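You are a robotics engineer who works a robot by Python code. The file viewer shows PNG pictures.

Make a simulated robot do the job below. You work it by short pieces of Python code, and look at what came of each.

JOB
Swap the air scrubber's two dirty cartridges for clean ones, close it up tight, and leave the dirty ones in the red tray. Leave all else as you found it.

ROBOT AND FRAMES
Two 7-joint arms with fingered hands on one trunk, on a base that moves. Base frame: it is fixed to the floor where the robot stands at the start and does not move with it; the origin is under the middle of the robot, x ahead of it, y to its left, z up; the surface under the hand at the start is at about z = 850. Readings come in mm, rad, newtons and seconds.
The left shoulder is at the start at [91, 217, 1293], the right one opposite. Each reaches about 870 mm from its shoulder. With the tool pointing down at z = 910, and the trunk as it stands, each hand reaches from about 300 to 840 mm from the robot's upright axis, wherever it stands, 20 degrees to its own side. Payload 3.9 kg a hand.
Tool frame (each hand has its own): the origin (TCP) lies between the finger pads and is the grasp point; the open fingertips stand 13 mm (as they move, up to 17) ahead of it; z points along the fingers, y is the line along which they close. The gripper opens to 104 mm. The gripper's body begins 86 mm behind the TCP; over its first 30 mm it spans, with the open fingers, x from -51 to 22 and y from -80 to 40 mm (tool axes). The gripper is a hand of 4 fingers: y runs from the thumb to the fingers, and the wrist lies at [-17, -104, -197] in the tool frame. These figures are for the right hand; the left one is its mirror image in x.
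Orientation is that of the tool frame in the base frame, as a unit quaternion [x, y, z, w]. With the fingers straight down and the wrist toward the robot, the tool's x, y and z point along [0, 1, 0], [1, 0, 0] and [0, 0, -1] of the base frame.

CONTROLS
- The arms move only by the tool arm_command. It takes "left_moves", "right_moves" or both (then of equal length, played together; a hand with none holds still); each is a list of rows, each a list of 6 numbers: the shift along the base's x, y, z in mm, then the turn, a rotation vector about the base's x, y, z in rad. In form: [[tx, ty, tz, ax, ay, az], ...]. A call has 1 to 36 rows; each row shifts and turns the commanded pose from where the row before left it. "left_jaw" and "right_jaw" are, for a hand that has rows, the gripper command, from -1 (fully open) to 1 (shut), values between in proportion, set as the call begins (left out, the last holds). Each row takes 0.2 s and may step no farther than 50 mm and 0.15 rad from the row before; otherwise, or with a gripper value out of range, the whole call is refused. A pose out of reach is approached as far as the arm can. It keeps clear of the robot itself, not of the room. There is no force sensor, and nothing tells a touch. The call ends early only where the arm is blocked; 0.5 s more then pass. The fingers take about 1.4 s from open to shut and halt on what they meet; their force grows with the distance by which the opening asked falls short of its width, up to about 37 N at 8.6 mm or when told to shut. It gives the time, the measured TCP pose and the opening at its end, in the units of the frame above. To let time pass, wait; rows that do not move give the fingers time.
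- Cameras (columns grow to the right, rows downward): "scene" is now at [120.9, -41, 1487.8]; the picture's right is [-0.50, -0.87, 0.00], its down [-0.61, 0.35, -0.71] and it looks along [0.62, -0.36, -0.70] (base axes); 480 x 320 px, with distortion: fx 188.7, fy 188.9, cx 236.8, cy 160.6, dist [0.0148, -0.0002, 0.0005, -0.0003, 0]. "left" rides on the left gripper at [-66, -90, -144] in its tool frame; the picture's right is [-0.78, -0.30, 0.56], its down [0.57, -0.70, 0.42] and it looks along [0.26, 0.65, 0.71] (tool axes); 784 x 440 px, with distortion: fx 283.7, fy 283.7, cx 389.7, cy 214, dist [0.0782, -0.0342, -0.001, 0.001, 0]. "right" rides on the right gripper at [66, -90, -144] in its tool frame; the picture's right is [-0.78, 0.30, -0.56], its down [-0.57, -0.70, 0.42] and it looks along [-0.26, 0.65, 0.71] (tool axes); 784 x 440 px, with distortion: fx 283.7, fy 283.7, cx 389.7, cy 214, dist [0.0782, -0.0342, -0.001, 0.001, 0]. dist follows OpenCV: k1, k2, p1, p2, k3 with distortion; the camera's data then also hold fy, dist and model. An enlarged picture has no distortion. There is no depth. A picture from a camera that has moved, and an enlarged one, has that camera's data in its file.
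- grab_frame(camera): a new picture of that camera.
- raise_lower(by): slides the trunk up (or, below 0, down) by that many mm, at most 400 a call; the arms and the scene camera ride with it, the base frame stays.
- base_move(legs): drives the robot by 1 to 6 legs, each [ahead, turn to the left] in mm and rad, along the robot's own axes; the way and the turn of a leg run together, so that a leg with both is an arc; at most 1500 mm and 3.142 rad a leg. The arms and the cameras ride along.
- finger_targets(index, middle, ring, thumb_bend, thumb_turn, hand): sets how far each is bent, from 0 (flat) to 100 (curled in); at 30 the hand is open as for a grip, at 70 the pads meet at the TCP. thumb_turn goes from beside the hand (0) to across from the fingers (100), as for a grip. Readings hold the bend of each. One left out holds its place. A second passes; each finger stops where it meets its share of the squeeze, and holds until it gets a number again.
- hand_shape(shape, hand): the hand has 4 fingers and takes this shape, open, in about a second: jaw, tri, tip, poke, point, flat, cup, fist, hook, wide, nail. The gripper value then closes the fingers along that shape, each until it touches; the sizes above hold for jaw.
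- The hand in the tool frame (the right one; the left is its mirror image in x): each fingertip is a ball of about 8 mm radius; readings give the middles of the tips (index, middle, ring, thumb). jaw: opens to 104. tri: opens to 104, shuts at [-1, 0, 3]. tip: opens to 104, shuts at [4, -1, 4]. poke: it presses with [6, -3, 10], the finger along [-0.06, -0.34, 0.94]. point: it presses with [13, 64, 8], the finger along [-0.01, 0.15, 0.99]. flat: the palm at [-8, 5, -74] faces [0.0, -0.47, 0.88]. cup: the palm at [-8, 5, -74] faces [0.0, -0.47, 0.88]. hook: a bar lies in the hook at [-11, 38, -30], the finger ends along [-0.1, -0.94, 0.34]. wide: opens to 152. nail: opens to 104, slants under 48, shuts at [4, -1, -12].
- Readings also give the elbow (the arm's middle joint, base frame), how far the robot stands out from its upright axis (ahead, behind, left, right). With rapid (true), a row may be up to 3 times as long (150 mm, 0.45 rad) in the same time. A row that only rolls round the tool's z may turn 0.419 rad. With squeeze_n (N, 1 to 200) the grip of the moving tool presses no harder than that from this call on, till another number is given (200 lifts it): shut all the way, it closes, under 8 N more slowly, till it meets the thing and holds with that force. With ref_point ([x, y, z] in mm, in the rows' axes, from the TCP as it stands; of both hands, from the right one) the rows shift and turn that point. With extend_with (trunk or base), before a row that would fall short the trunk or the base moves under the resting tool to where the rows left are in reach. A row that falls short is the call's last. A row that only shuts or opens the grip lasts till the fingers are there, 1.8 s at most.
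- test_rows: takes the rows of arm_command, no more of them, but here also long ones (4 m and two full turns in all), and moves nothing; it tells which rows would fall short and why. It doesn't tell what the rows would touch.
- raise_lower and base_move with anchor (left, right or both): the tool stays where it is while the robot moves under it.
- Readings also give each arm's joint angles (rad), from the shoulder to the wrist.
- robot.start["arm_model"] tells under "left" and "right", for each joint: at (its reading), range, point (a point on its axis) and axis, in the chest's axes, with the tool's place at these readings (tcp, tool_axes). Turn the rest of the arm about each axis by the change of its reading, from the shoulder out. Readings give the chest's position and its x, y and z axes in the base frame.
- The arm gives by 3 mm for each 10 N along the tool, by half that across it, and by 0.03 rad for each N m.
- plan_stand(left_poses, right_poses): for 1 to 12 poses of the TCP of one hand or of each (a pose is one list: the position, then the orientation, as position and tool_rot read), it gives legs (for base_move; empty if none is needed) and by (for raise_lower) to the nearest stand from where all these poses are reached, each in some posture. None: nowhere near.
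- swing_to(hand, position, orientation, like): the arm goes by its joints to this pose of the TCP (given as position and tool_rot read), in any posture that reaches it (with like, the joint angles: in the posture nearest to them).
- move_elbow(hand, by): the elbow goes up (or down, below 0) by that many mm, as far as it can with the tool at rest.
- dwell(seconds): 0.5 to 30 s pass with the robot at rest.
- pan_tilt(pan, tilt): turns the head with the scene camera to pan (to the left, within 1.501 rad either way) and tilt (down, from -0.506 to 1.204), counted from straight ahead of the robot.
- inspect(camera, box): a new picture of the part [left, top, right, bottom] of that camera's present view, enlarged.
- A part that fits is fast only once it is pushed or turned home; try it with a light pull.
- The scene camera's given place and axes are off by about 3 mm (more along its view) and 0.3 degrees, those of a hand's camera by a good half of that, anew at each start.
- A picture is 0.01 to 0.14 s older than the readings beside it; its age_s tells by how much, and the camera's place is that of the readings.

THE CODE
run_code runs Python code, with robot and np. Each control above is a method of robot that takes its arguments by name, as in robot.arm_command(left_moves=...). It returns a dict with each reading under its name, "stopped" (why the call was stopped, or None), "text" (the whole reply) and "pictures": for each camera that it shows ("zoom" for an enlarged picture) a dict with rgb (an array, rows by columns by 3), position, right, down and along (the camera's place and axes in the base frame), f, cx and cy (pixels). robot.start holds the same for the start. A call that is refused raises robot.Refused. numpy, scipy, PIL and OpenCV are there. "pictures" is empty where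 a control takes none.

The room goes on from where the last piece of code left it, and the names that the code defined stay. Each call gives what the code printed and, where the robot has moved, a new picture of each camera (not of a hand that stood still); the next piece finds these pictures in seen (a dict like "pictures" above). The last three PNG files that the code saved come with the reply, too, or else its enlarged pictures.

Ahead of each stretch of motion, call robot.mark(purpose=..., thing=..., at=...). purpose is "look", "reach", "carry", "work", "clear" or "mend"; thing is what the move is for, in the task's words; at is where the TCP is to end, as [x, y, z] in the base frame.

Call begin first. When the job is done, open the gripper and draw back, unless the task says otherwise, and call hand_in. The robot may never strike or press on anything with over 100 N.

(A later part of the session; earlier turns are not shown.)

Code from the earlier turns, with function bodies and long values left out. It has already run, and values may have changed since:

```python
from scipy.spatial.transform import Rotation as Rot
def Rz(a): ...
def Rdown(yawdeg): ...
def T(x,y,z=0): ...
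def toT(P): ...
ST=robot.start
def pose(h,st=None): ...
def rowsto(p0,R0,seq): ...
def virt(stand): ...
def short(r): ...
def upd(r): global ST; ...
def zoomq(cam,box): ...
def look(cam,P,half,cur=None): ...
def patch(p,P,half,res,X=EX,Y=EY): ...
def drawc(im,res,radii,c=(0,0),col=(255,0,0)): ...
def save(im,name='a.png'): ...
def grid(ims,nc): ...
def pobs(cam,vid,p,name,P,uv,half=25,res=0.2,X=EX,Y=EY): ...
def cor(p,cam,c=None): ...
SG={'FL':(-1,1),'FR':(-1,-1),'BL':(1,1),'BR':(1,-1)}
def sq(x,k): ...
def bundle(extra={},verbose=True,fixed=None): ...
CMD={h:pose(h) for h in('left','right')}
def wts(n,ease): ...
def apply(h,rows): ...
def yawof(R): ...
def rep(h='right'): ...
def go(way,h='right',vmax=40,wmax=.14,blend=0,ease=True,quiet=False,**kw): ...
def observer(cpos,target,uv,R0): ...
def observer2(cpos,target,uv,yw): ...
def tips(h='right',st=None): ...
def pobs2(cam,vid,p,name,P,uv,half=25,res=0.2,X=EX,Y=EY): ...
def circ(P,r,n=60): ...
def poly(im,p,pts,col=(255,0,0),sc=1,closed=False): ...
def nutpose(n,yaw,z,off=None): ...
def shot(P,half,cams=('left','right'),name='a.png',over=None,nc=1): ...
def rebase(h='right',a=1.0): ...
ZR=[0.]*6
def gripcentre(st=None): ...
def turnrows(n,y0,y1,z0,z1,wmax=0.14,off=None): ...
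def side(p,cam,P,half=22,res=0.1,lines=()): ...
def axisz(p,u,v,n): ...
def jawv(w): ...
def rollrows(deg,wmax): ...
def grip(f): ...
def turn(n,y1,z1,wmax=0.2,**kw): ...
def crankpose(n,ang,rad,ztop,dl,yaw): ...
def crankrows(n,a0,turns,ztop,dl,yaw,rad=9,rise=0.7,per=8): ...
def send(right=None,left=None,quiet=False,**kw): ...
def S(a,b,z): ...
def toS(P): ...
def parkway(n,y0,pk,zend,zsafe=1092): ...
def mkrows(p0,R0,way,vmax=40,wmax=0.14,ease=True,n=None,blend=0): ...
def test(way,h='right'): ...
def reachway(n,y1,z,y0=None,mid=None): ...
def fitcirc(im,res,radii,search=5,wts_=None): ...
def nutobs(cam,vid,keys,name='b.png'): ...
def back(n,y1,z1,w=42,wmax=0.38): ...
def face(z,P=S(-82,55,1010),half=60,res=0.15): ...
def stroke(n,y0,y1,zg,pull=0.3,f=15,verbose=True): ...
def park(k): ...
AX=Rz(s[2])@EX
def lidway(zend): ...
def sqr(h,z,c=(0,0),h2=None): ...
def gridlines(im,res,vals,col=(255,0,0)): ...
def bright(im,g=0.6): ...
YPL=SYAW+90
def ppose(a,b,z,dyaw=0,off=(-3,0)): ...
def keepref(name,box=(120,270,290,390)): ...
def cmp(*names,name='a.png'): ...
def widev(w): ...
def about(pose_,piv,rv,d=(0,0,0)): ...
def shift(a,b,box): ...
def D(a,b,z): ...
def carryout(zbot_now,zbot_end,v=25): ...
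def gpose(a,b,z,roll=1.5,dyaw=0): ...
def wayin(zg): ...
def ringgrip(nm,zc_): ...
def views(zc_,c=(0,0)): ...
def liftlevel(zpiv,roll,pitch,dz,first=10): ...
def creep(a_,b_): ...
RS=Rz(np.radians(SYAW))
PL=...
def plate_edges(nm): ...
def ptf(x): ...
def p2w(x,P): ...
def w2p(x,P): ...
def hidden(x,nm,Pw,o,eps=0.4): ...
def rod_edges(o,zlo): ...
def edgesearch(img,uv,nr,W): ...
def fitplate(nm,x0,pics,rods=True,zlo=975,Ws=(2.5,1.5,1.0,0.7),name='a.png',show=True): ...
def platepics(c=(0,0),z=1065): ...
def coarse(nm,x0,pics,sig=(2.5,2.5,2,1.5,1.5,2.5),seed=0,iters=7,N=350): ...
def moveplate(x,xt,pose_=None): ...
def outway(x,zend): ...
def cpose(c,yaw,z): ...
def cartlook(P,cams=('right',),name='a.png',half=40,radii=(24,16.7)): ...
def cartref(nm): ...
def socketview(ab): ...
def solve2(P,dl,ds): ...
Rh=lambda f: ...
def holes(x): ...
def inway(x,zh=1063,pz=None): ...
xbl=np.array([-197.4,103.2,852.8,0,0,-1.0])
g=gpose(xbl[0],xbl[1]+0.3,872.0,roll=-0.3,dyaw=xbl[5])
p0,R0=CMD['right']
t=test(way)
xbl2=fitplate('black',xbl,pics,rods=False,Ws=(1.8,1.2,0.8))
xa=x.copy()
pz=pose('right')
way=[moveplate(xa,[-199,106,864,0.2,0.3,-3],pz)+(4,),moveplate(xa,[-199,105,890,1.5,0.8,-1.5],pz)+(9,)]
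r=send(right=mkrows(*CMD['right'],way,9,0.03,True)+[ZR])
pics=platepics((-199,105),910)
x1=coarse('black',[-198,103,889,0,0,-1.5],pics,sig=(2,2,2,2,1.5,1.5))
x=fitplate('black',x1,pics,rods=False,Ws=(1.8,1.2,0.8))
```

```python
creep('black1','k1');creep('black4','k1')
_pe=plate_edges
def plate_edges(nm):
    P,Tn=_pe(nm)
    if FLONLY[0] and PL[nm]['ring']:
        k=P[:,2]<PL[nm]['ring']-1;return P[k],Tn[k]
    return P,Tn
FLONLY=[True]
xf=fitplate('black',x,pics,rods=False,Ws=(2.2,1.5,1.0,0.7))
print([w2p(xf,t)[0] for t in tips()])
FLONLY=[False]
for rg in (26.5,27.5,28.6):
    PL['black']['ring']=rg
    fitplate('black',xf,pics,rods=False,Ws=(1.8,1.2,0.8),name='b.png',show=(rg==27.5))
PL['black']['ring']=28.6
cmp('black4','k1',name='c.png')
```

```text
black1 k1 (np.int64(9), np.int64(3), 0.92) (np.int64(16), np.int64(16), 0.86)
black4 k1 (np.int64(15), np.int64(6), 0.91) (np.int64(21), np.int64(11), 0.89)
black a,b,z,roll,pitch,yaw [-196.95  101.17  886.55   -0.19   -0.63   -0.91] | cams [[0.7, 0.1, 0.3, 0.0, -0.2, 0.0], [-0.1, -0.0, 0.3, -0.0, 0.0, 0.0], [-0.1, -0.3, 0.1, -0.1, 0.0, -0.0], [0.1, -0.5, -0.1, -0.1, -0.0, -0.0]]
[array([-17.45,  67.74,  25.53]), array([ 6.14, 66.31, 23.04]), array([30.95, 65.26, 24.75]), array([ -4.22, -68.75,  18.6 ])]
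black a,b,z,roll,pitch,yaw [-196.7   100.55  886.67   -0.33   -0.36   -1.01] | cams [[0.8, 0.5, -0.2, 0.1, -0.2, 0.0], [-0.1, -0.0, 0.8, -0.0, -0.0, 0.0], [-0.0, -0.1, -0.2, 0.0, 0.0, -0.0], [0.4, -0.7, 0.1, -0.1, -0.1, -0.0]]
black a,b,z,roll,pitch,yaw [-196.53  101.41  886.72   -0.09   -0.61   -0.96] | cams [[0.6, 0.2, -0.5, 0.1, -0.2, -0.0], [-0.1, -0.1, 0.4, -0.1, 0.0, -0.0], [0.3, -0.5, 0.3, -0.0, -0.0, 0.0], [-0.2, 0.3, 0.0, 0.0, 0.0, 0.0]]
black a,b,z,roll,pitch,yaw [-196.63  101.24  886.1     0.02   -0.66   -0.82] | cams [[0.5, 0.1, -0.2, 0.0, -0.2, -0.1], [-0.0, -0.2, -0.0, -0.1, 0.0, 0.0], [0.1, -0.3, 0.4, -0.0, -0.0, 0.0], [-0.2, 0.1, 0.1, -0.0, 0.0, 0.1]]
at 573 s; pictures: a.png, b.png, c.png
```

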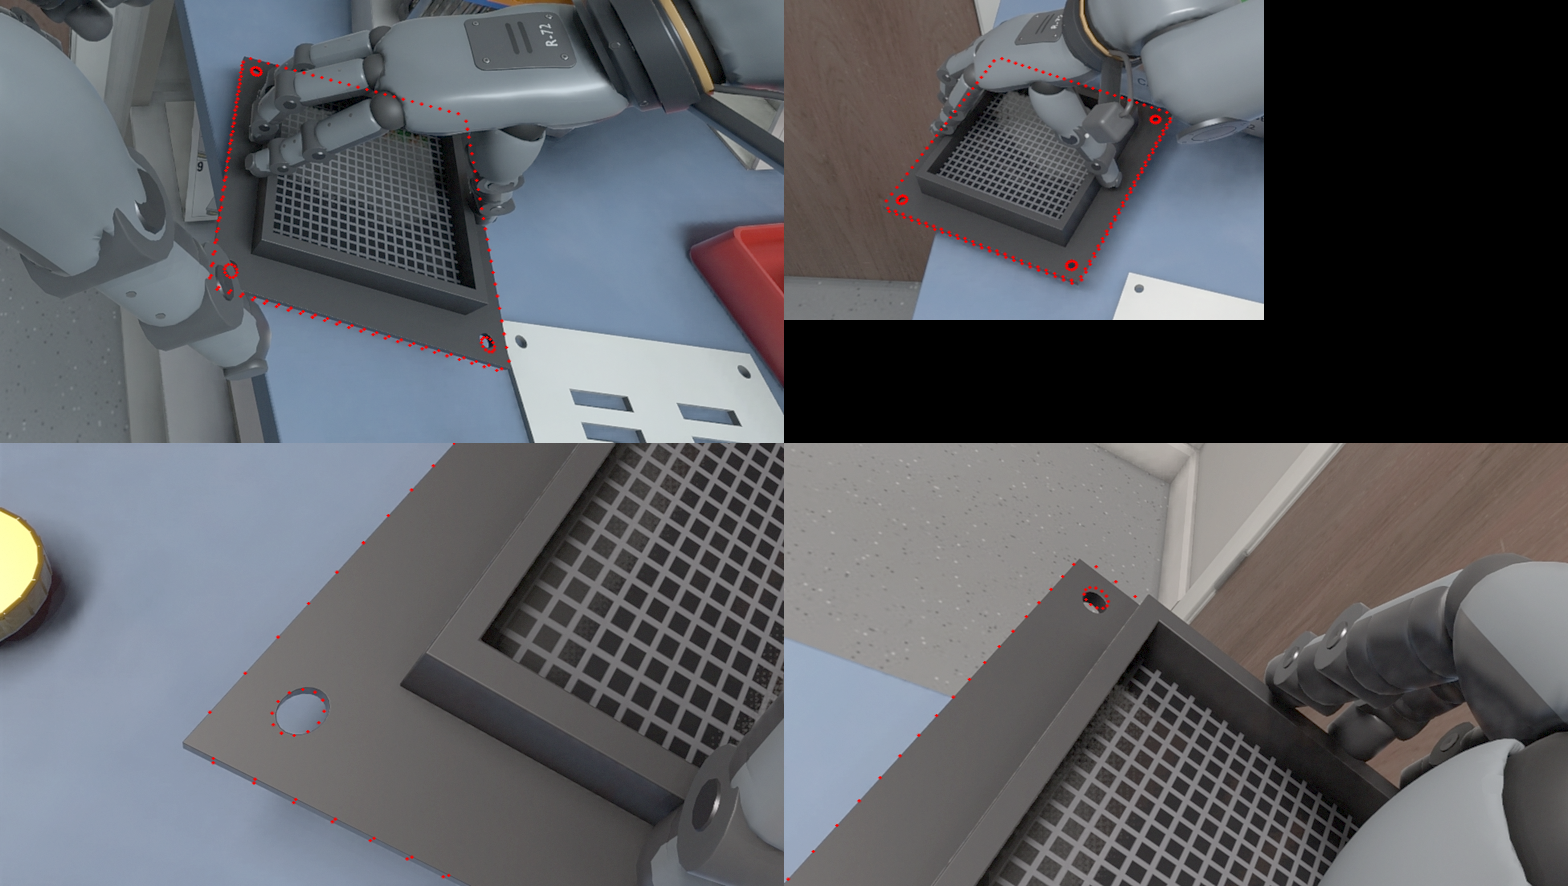

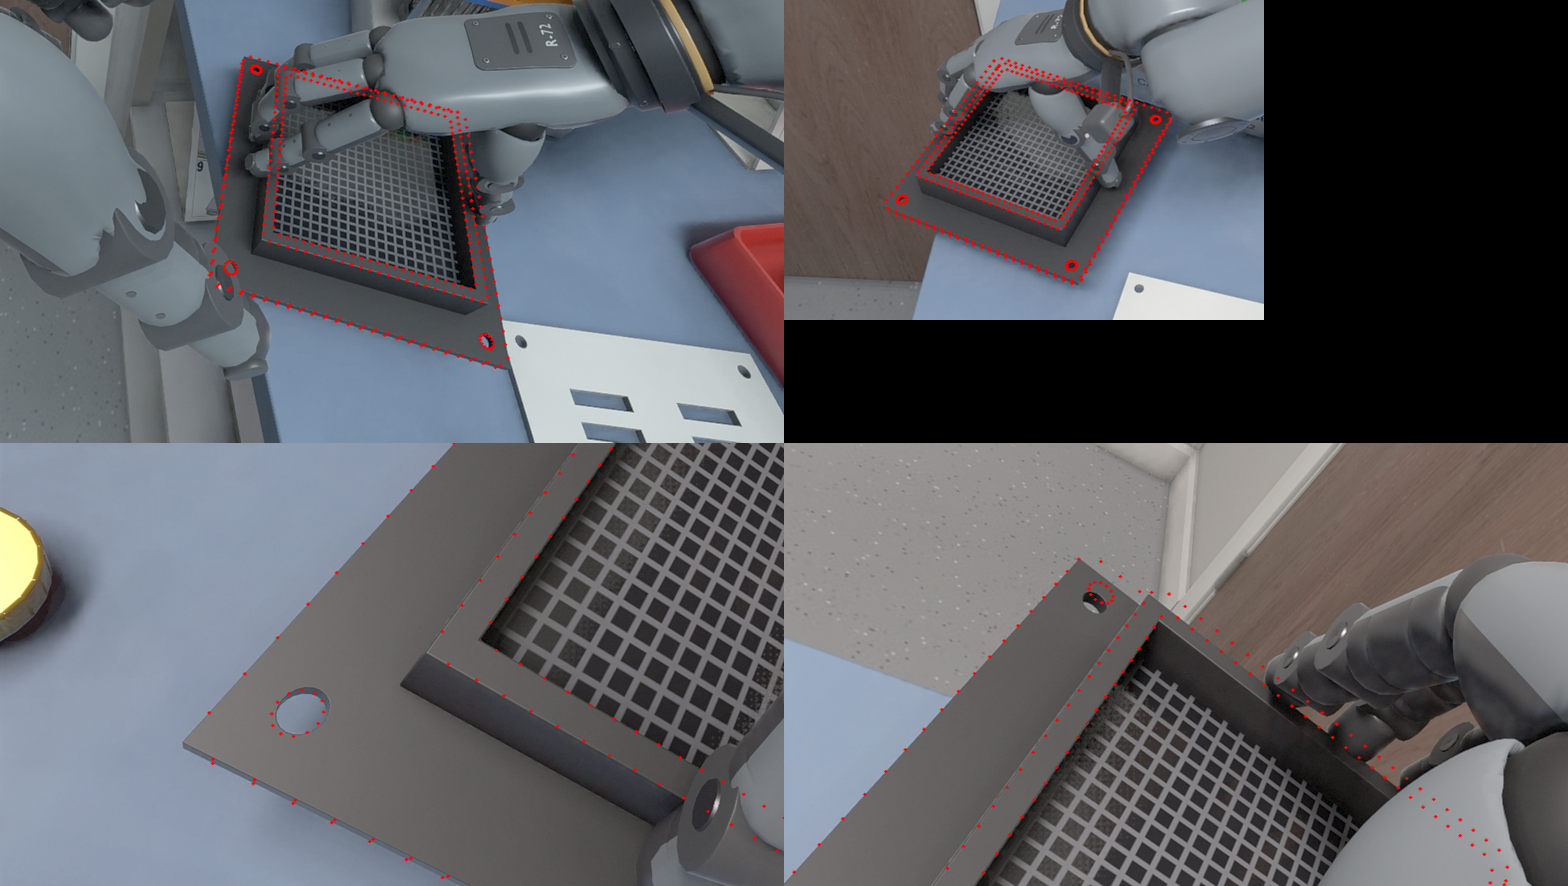

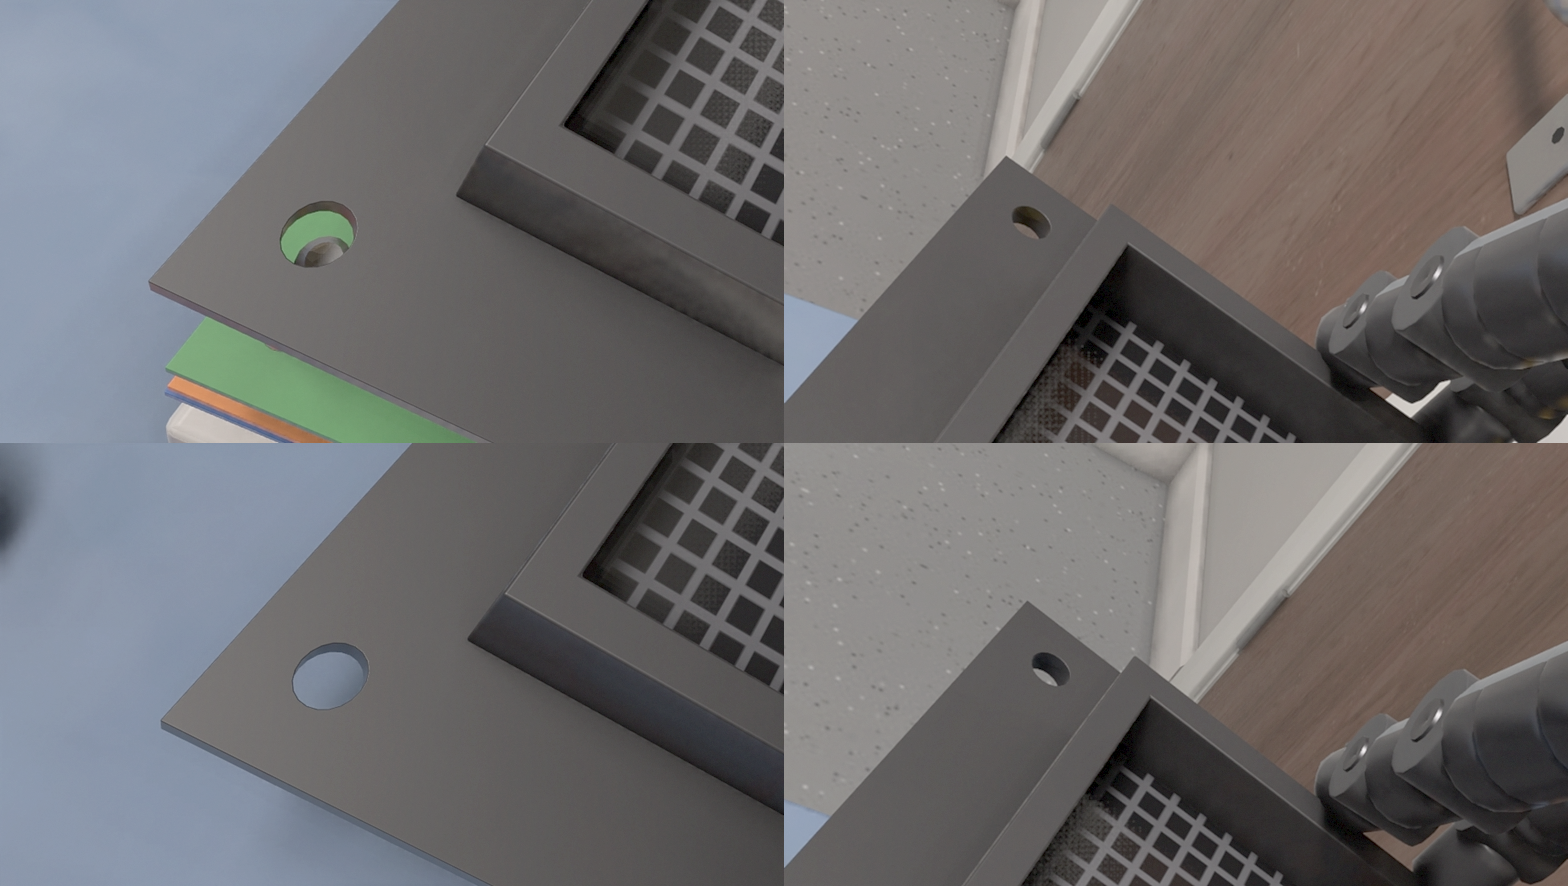

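```python
x=np.array([-196.6,101.2,883.5,-0.2,-0.65,-0.92])
pz=pose('right');rebase(a=0.6)
way=[moveplate(x,[-202,102,1027,0,0,0],pz)+(25,),moveplate(x,[-185,85,1076,0,0,0],pz)+(25,),moveplate(x,[0,0,1076,0,0,0],pz)+(25,),moveplate(x,[0,0,1066.5,0,0,0],pz)+(7,)]
t=test(way);print(t);assert 'every' in t
r=send(right=mkrows(*CMD['right'],way,25,0.05,True,blend=0.4)+[ZR]);print(r['right_fingertips'],r['right_bend'])
keepref('k2');creep('k1','k2')
pics=platepics((0,0),1075)
x1=coarse('black',[0,0,1064,0,0,0],pics);print(x1)
x=fitplate('black',x1,pics,rods=True,zlo=1010,Ws=(1.8,1.2,0.8));print(holes(x))
```

```text
every row is in reach
t=577.4 right p=[ 814.9 -167.9 1090.2] yaw=55.0 err=[0.49 0.88 0.67] rot=[ 0.13  0.19 -0.06] w=97.7 elbow=[438.0, -378.9, 1359.3]
[[13.1, 63.0, 0.7], [-10.6, 60.3, 1.1], [-33.6, 55.8, 0.2], [2.4, -49.1, 3.5]] [27.0, 30.0, 33.0, 37.0, 97.0]
k1 k2 (np.int64(-40), np.int64(20), 0.31) (np.int64(40), np.int64(37), 0.14)
[  -6.27   -2.17 1060.45   -5.12    3.78   12.79]
black a,b,z,roll,pitch,yaw [  -6.65   -3.49 1061.4    -5.33    3.7    12.62] | cams [[0.1, 0.1, -0.4, 0.0, -0.1, 0.1], [-0.1, -0.1, 0.1, -0.1, -0.0, -0.1], [-0.4, 0.2, -0.2, 0.0, 0.0, -0.0], [-0.1, 0.2, -0.0, 0.0, 0.0, 0.0]]
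{'FL': [-20.56, -20.87, 1061.87], 'FR': [11.12, -16.89, 1072.85], 'BL': [-24.42, 9.91, 1049.95], 'BR': [7.27, 13.89, 1060.93]}
at 577 s; pictures: scene, right, a.png
```

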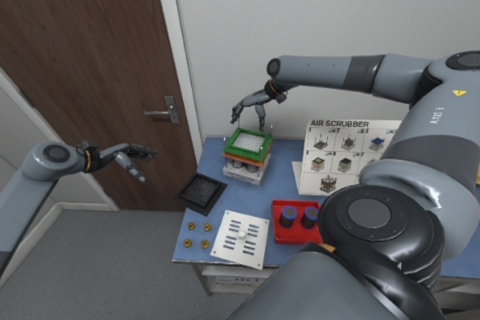

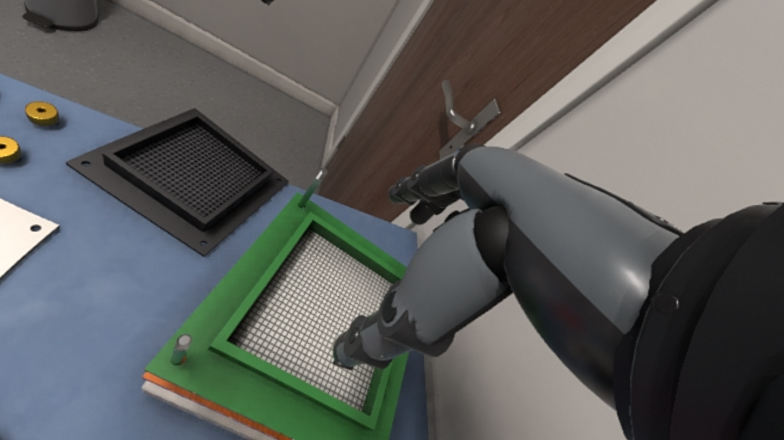

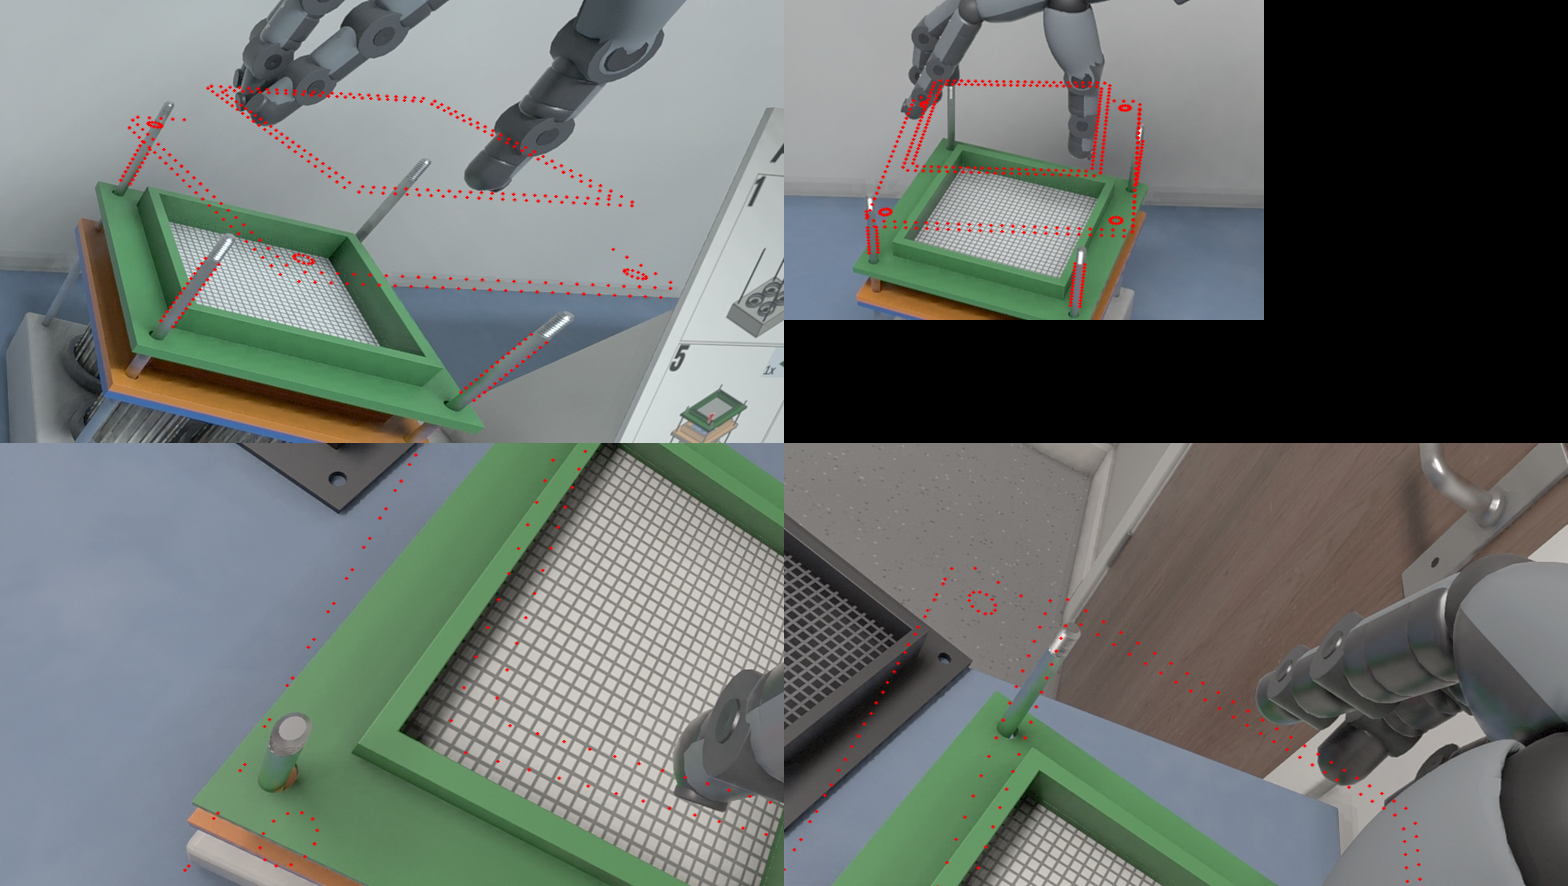

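```python
ps=[look('left',S(-200,115,865),115),look('scene',S(-200,115,865),115),look('right',S(-200,115,865),110)]
x1=coarse('black',[-203,114,852,0,0,0],ps,sig=(8,8,1,0.3,0.3,5),N=900);print(x1)
x1=coarse('black',x1,ps,sig=(3,3,1,0.3,0.3,2));print(x1)
xbl=fitplate('black',x1,ps,rods=False,Ws=(1.8,1.2,0.8),name='b.png')
print('centre in table frame',toT(p2w(xbl,np.zeros(3))[0]),[toT(p2w(xbl,np.array([a*82,b*82,0]))[0]) for a,b in SG.values()])
save(grid([bright(p['rgb']) for p in ps],2),'a.png')
print(pose('left'),CMD['left'],yawof(pose('left')[1]))
print({k:ST[k] for k in ST if k not in('pictures','text')})
```

```text
[-203.77  131.77  850.14    0.66    0.08   -4.23]
[-203.72  131.9   850.11    0.66    0.06   -4.17]
black a,b,z,roll,pitch,yaw [-204.3   131.25  851.92    0.71   -0.21   -4.11] | cams [[0.7, 0.0, 0.2, 0.1, -0.1, -0.1], [-0.0, -0.1, 0.4, -0.0, -0.0, -0.1], [-0.2, -0.8, 0.0, -0.2, 0.0, 0.1]]
centre in table frame [684.21 264.95 851.92] [array([642.84, 373.28, 852.72]), array([575.88, 223.59, 850.65]), array([792.54, 306.31, 853.19]), array([725.58, 156.61, 851.12])]
(array([ 719.4,  196.8, 1054.6]), array([[ 0.06,  0.99, -0.12],
       [ 0.73, -0.13, -0.67],
       [-0.68, -0.05, -0.73]])) (array([ 720.31,  195.6 , 1054.92]), array([[ 0.06,  0.99, -0.13],
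       [ 0.73, -0.13, -0.67],
       [-0.68, -0.05, -0.73]])) -7.220463136969457
{'stopped': None, 'time_s': 577.4, 'left_position': [719.4, 196.8, 1054.6], 'left_tool_rot': [0.692, 0.623, -0.29, 0.222], 'left_gripper_width': 103.8, 'left_shape': 'jaw', 'left_bend': [30.0, 30.0, 30.0, 30.0, 98.0], 'left_fingertips': [[-12.3, 58.8, 3.1], [11.6, 59.3, 4.0], [35.7, 60.0, 0.2], [0.1, -60.0, 0.9]], 'left_joint angles': [0.932, 0.45, -0.648, 1.089, -1.592, 1.038, -3.014], 'left_elbow': [314.7, 422.4, 1143.2], 'right_position': [814.9, -167.9, 1090.2], 'right_tool_rot': [0.3, 0.953, 0.034, -0.006], 'right_gripper_width': 97.7, 'right_shape': 'fingers', 'right_bend': [27.0, 30.0, 33.0, 37.0, 97.0], 'right_fingertips': [[13.1, 63.0, 0.7], [-10.6, 60.3, 1.1], [-33.6, 55.8, 0.2], [2.4, -49.1, 3.5]], 'right_joint angles': [1.162, 1.819, -1.297, 1.71, 2.241, -0.775, -0.6], 'right_elbow': [438.0, -378.9, 1359.3], "right joints allow a turn about the tool's z of": [3.316, -2.443], 'trunk travel left (down, up)': [-722.0, 218.0], 'robot x, y, heading': [123.8, 23.0, 0.408], 'stands out': [707.0, 235.0, 370.0, 582.0], 'chest position': [121.4, 24.9, 1270.9], 'chest axes': [[0.9179, 0.3967, -0.0002], [-0.3967, 0.9179, 0.0002], [0.0002, -0.0001, 1.0]], 'head pan, tilt': [-0.66, 0.78]}
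at 577 s; pictures: b.png, a.png
```

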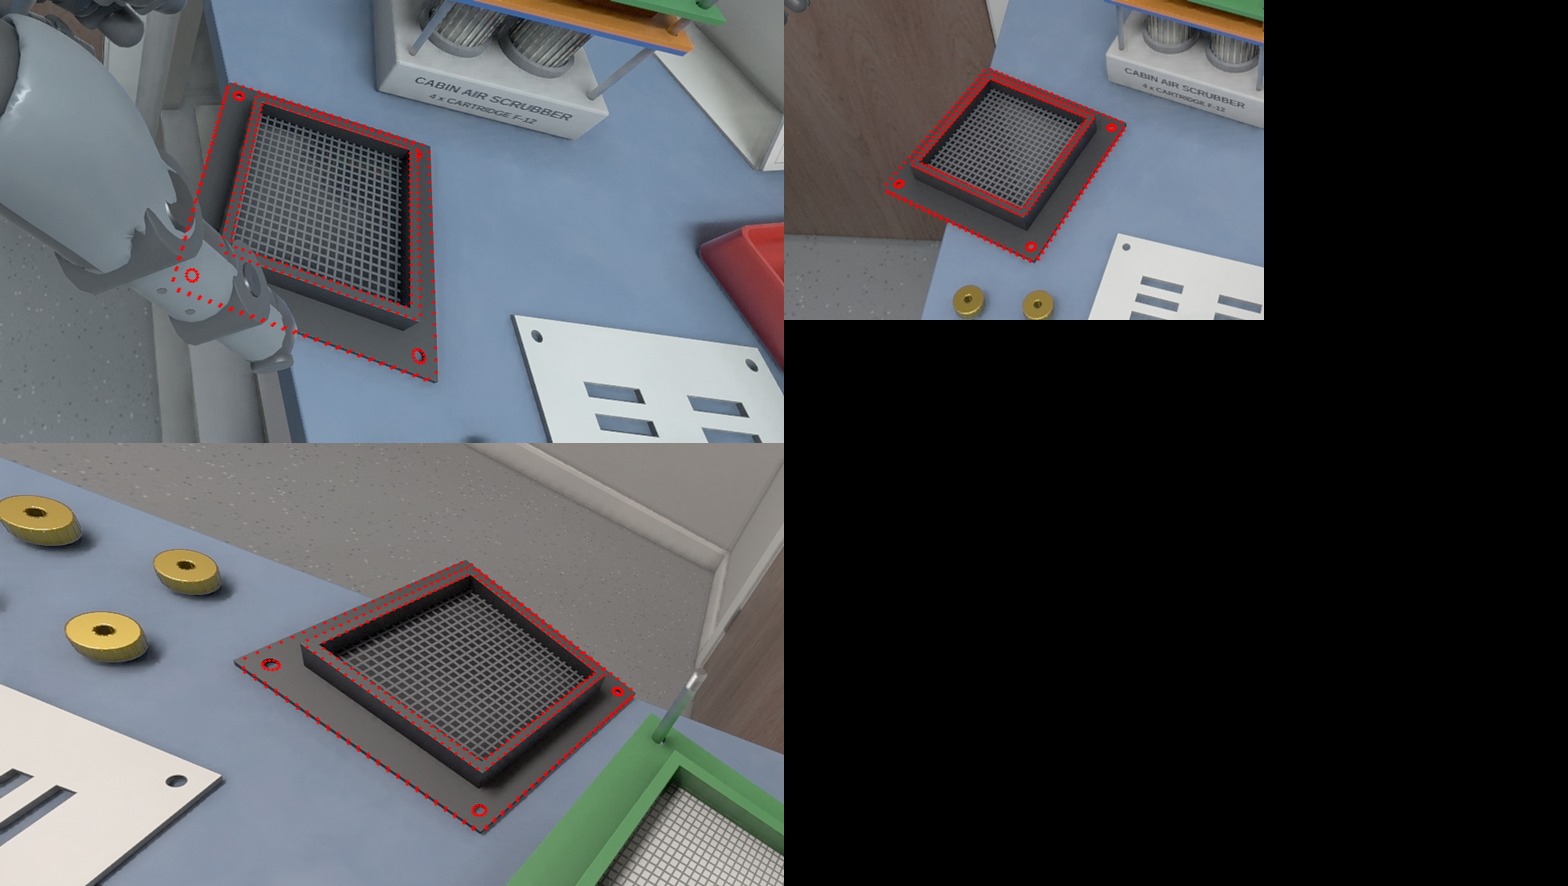

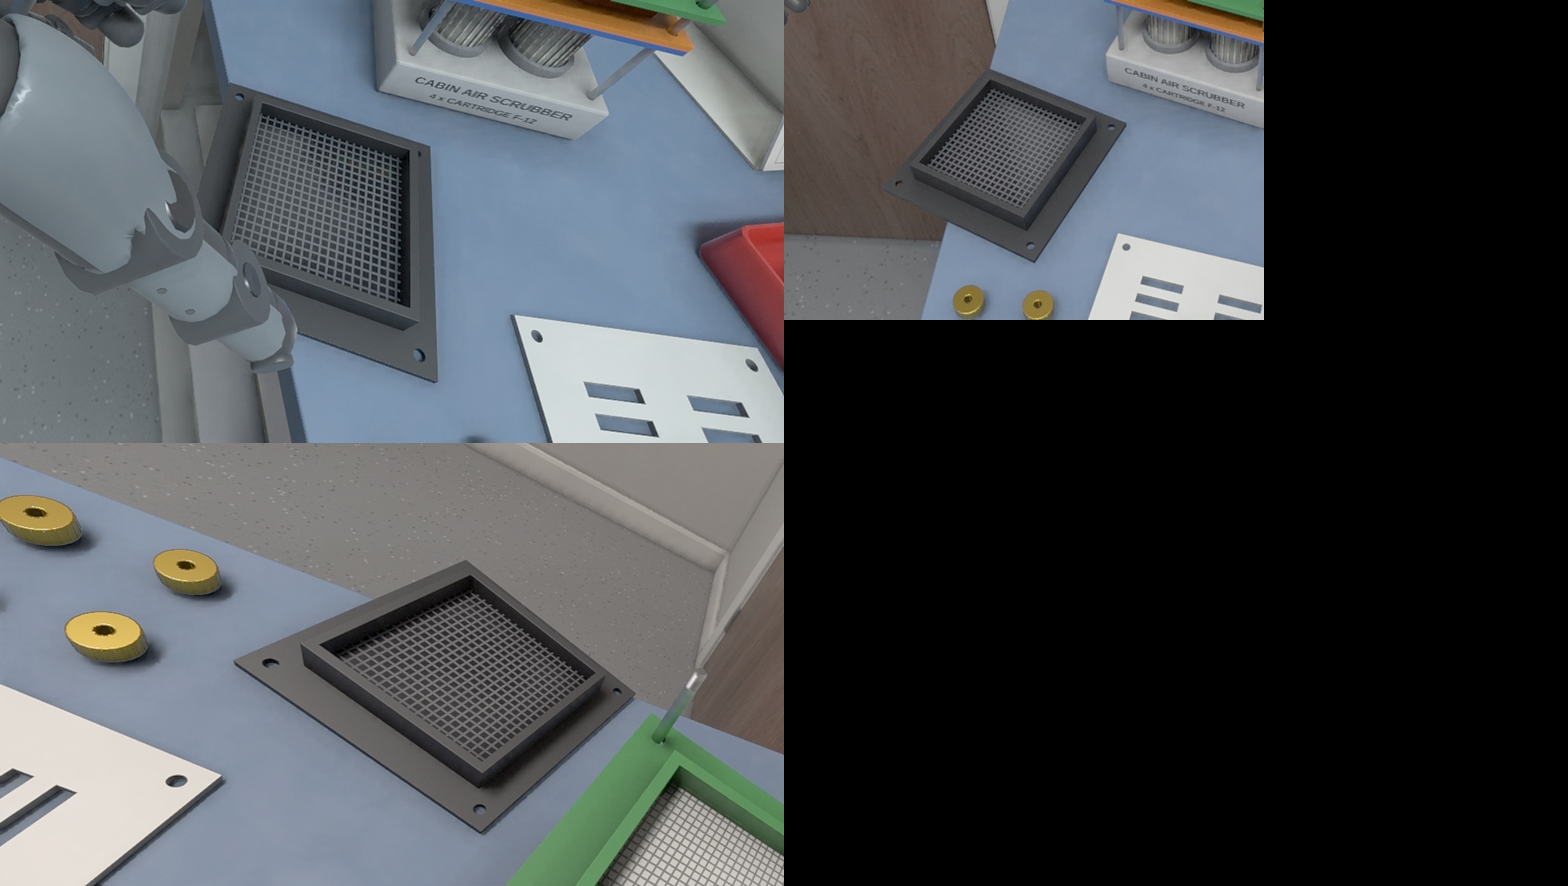

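```python
def wallpose(x,roll=10,depth=2.6,da=-1.0,db=0.0):
    # TCP on the right wall's centre line of a plate at pose x
    Rp=RS@ptf(x)@RS.T
    R=Rp@Rot.from_rotvec(np.radians(roll)*AX).as_matrix()@Rdown(YPL)
    return p2w(x,np.array([da,-58.25-0.6+db,28.6-depth]))[0],R
xbl=np.array([-204.2,131.2,852.0,0,0,-4.1])
g=wallpose(xbl);print(g[0],toT(g[0]))
p0,R0=CMD['right']
wayk=[(S(-120,50,1092),R0),(S(-200,78,1030),g[1]),(g[0]+[0,0,50],g[1],30),(g[0]+[0,0,20],g[1],14)]
print(test(wayk+[g]))
L=[[-200,102,870,0,0,0],[-202,102,1027,0,0,0],[-185,85,1078,0,0,0],[0,0,1078,0,0,0],[0,0,1015,0,0,0]]
for rl in (5,10,17):
    print(rl,test(wayk+[g]+[wallpose(np.array(l,float),roll=rl) for l in L]))
```

```text
[692.33  13.16 878.  ] [659.35 211.55 878.  ]
every row is in reach
5 every row is in reach
10 every row is in reach
17 every row is in reach
at 577 s; pictures: scene
```

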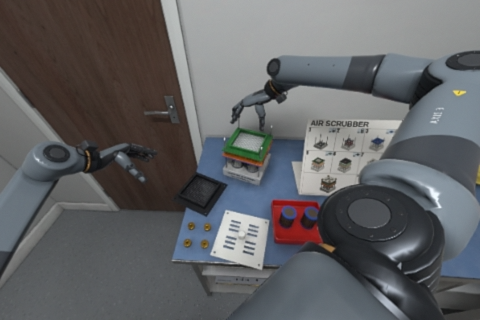

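```python
robot.mark(purpose='mend',thing='black filter frame',at=[float(v) for v in g[0]])
upd(robot.hand_shape(shape='tri',hand='right'))
rebase(a=0.5)
r=send(right=mkrows(*CMD['right'],wayk,38,0.1,True,blend=0.6)+[ZR],right_jaw=jawv(28));print(r['right_fingertips'])
pics=platepics(xbl[:2],875)
pics[2]=zoomq('right',[200,170,400,330]);pics[2]['cam']='right'
pics[3]=zoomq('right',[270,70,470,230]);pics[3]['cam']='right'
xbl2=fitplate('black',xbl,pics,rods=False,Ws=(1.8,1.2,0.8))
print([w2p(xbl2,t)[0] for t in tips()])
```

```text
t=581.6 right p=[691.6  13.9 898.9] yaw=49.0 err=[-0.73  0.74  0.9 ] rot=[-0.23 -0.09 -0.24] w=29.2 elbow=[470.6, -369.0, 1242.8]
[[9.0, 21.1, 4.4], [-10.4, 22.2, 3.9], [-30.3, -6.7, -53.3], [-0.3, -23.6, 2.5]]
black a,b,z,roll,pitch,yaw [-205.75  131.85  851.3    -0.13   -0.06   -4.23] | cams [[0.4, 0.5, -0.1, 0.2, -0.0, -0.1], [-0.2, 0.0, 0.5, 0.0, 0.0, -0.0], [0.3, -0.2, -0.3, -0.0, -0.1, 0.1], [0.1, -0.1, 0.2, -0.0, -0.1, 0.0]]
[array([ -9.21, -37.85,  46.78]), array([ 10.19, -36.9 ,  47.52]), array([ 29.88, -75.34,  98.88]), array([  0.02, -82.22,  40.91])]
at 582 s; pictures: scene, right, a.png
```

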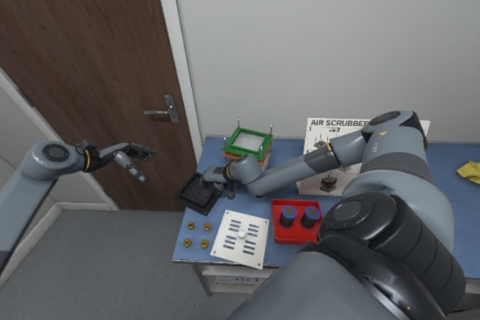

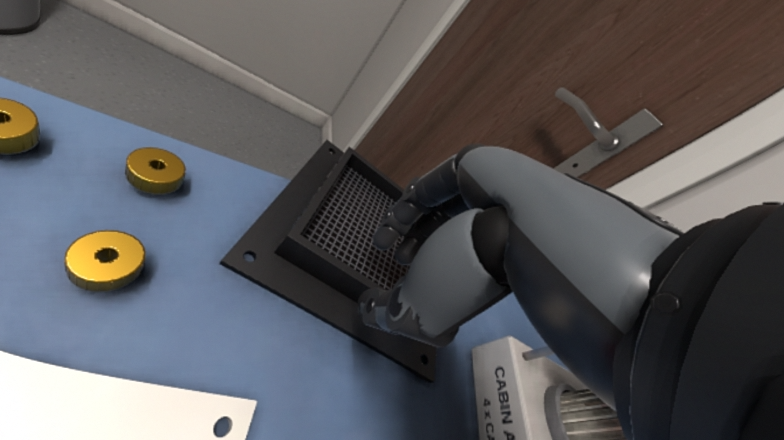

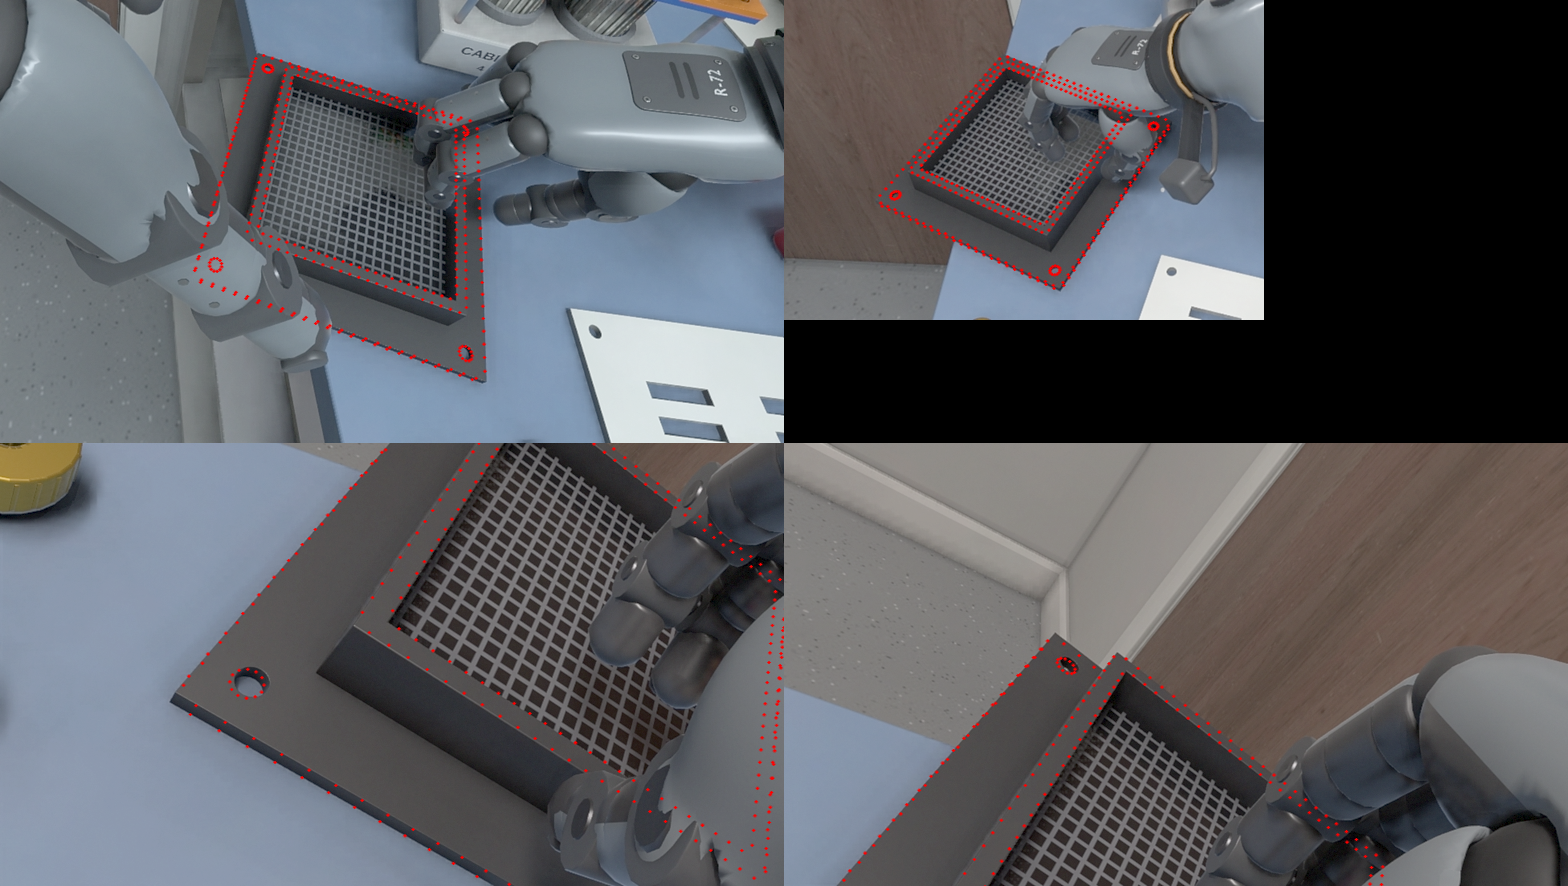

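```python
p,R=CMD['right']
r=send(right=mkrows(p,R,[(p+D(0,1.1,-21.2),R)],6,0.1,True)+[ZR]);print(r['right_fingertips'])
print([w2p(xbl2,t)[0] for t in tips()])
r=send(right=[ZR],right_jaw=1,squeeze_n=200);print(r['right_fingertips'],r['right_bend'])
def kpics(c,z):
    ps=[look('left',S(c[0],c[1],z-15),95),look('scene',S(c[0],c[1],z-15),95)]
    for box in([190,180,390,340],[280,80,460,220]):
        p=zoomq('right',box);p['cam']='right';ps.append(p)
    return ps
pics=kpics(xbl[:2],875)
x=fitplate('black',xbl2,pics,rods=False,Ws=(2.5,1.8,1.2,0.8))
print([w2p(x,t)[0] for t in tips()])
```

```text
t=582.9 right p=[694.3  14.3 876.7] yaw=49.0 err=[ 1.31  0.26 -0.1 ] rot=[-0.23 -0.09 -0.24] w=29.2 elbow=[470.4, -363.7, 1225.3]
[[9.0, 21.1, 4.4], [-10.4, 22.2, 3.9], [-30.3, -6.7, -53.3], [-0.3, -23.6, 2.5]]
[array([ -7.46, -35.74,  24.59]), array([ 11.94, -34.78,  25.32]), array([ 31.63, -73.22,  76.68]), array([  1.77, -80.1 ,  18.71])]
t=585.0 right p=[694.   14.1 876.3] yaw=49.1 err=[ 1.01  0.06 -0.5 ] rot=[-0.24 -0.1  -0.14] w=2.2 elbow=[470.4, -363.7, 1225.3]
[[7.0, 7.3, 3.1], [-11.5, 7.1, 3.6], [-30.4, -6.7, -59.3], [0.2, -8.1, 1.9]] [70.0, 70.0, 98.0, 68.0, 100.0]
black a,b,z,roll,pitch,yaw [-204.76  130.73  852.62   -0.63   -0.55   -4.74] | cams [[0.6, 0.4, -0.3, 0.1, -0.2, 0.0], [-0.2, -0.0, 0.3, -0.0, 0.0, 0.1], [-0.1, 0.2, 0.1, -0.0, 0.0, 0.0], [0.4, -0.5, 0.2, -0.1, -0.1, -0.1]]
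[array([ -6.03, -49.1 ,  21.42]), array([ 12.47, -49.04,  20.77]), array([ 31.96, -73.87,  79.99]), array([  0.9 , -64.4 ,  19.75])]
at 585 s; pictures: scene, right, a.png
```

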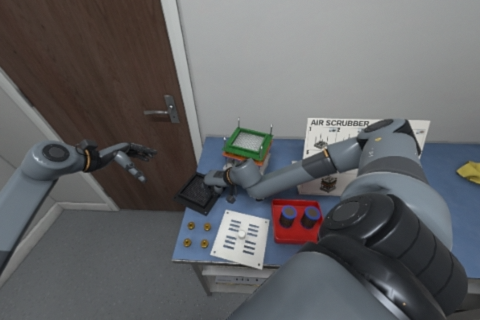

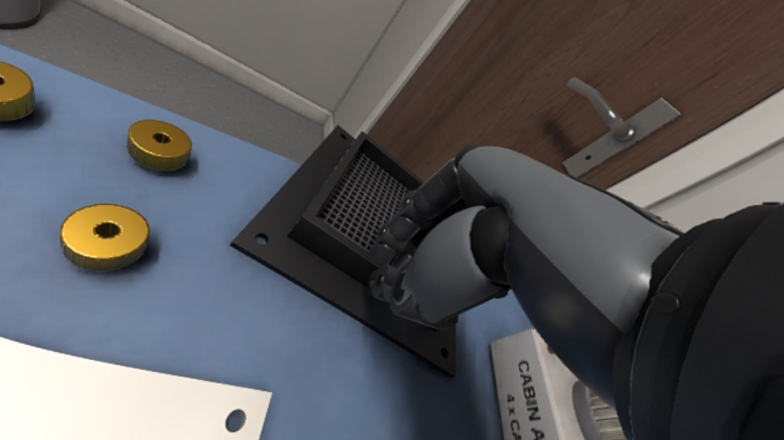

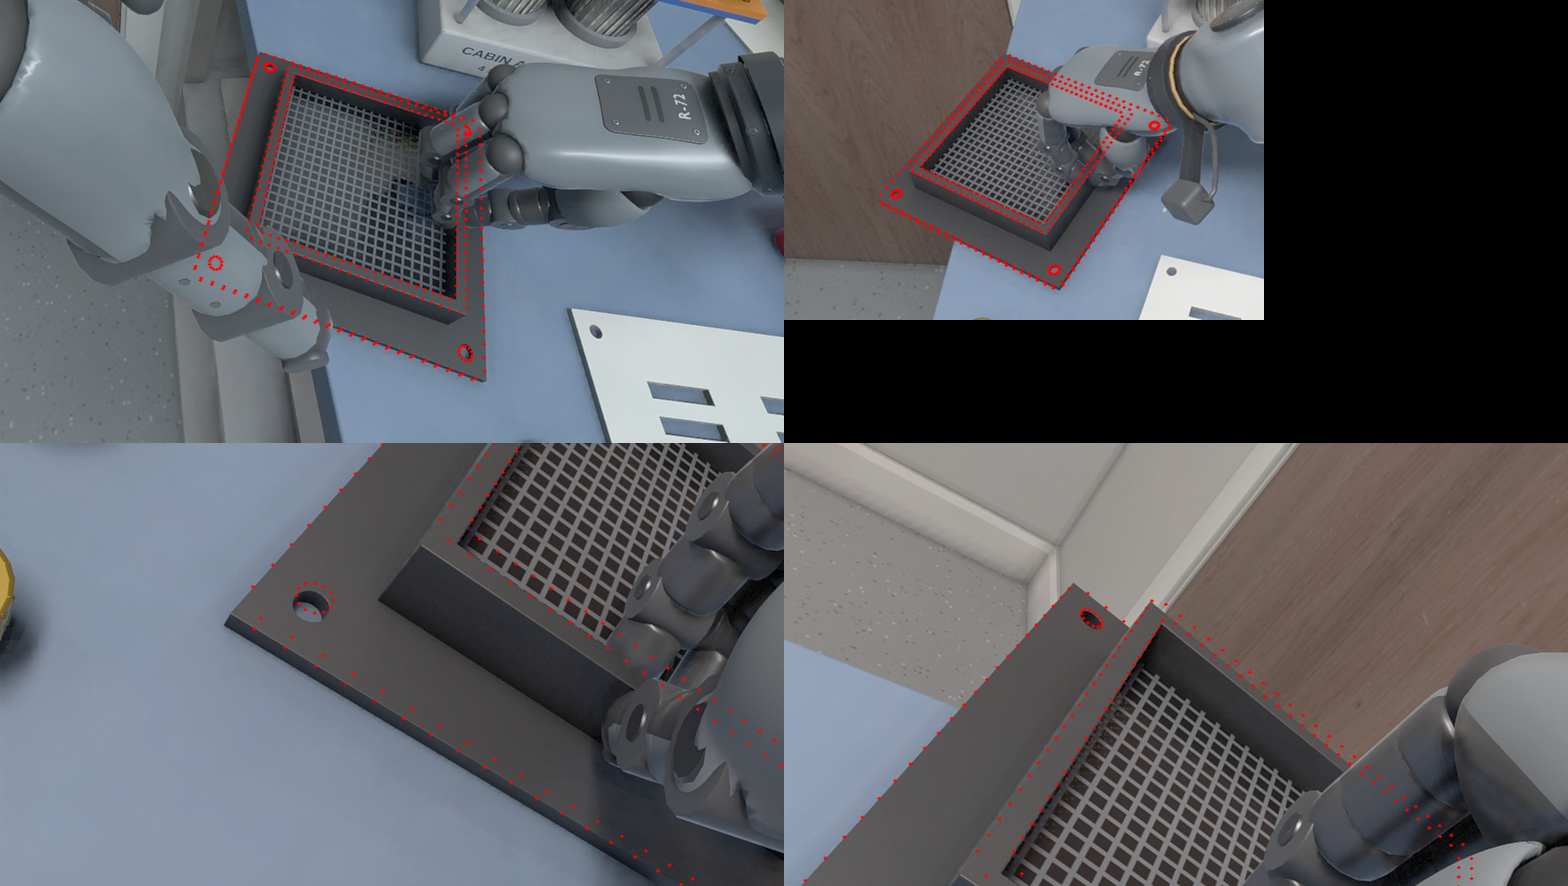

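```python
x=fitplate('black',xbl2,pics,rods=False,Ws=(1.2,0.9,0.6),show=False)
print([w2p(x,t)[0] for t in tips()])
xa=np.array([x[0],x[1],851.4,0,0,x[5]]);rebase(a=0.5);pz=pose('right')
way=[moveplate(xa,[xa[0],xa[1]-5,855,0,0,xa[5]],pz)+(3,),moveplate(xa,[-202,100,864,0,0,-2],pz)+(7,)]
r=send(right=mkrows(*CMD['right'],way,7,0.03,True)+[ZR,ZR]);print(r['right_fingertips'],r['right_bend'])
pics=kpics((-202,100),885)
x1=coarse('black',[-202,100,861,-2,0,-2],pics,sig=(2,2,3,3,1.5,1.5),N=600);print(x1)
x=fitplate('black',x1,pics,rods=False,Ws=(1.2,0.9,0.6))
print([w2p(x,t)[0] for t in tips()])
```

```text
black a,b,z,roll,pitch,yaw [-205.03  131.3   852.53   -0.24   -0.59   -4.74] | cams [[0.6, 0.3, 0.3, 0.1, -0.2, 0.0], [-0.0, -0.1, -0.0, -0.0, 0.0, 0.1], [-0.3, 0.1, 0.3, -0.0, 0.0, 0.0], [0.3, -0.7, -0.0, -0.1, -0.1, -0.1]]
[array([ -5.71, -49.49,  21.84]), array([ 12.78, -49.44,  21.19]), array([ 32.28, -73.87,  80.58]), array([  1.21, -64.8 ,  20.28])]
t=587.2 right p=[679.3 -13.3 888.8] yaw=51.8 err=[-0.55  1.22 -0.1 ] rot=[ 0.03  0.   -0.04] w=1.6 elbow=[451.2, -380.5, 1246.0]
[[7.2, 8.7, 4.1], [-10.8, 6.9, 3.7], [-29.5, -3.9, -65.6], [-0.6, -8.4, 1.2]] [70.0, 70.0, 100.0, 68.0, 100.0]
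[-200.14  100.59  856.47   -4.48    0.56   -3.55]
black a,b,z,roll,pitch,yaw [-200.45  101.09  857.01   -3.89    0.43   -3.26] | cams [[0.1, 0.5, 0.4, 0.2, -0.1, -0.2], [-0.2, -0.0, 0.1, 0.0, 0.1, -0.0], [0.0, 0.1, -0.4, -0.0, -0.0, 0.0], [0.4, -0.4, 0.0, -0.2, -0.0, 0.1]]
[array([ -7.88, -50.46,  25.82]), array([ 10.17, -51.77,  25.94]), array([ 29.06, -78.25,  90.83]), array([  0.44, -67.52,  24.63])]
at 587 s; pictures: scene, right, a.png
```

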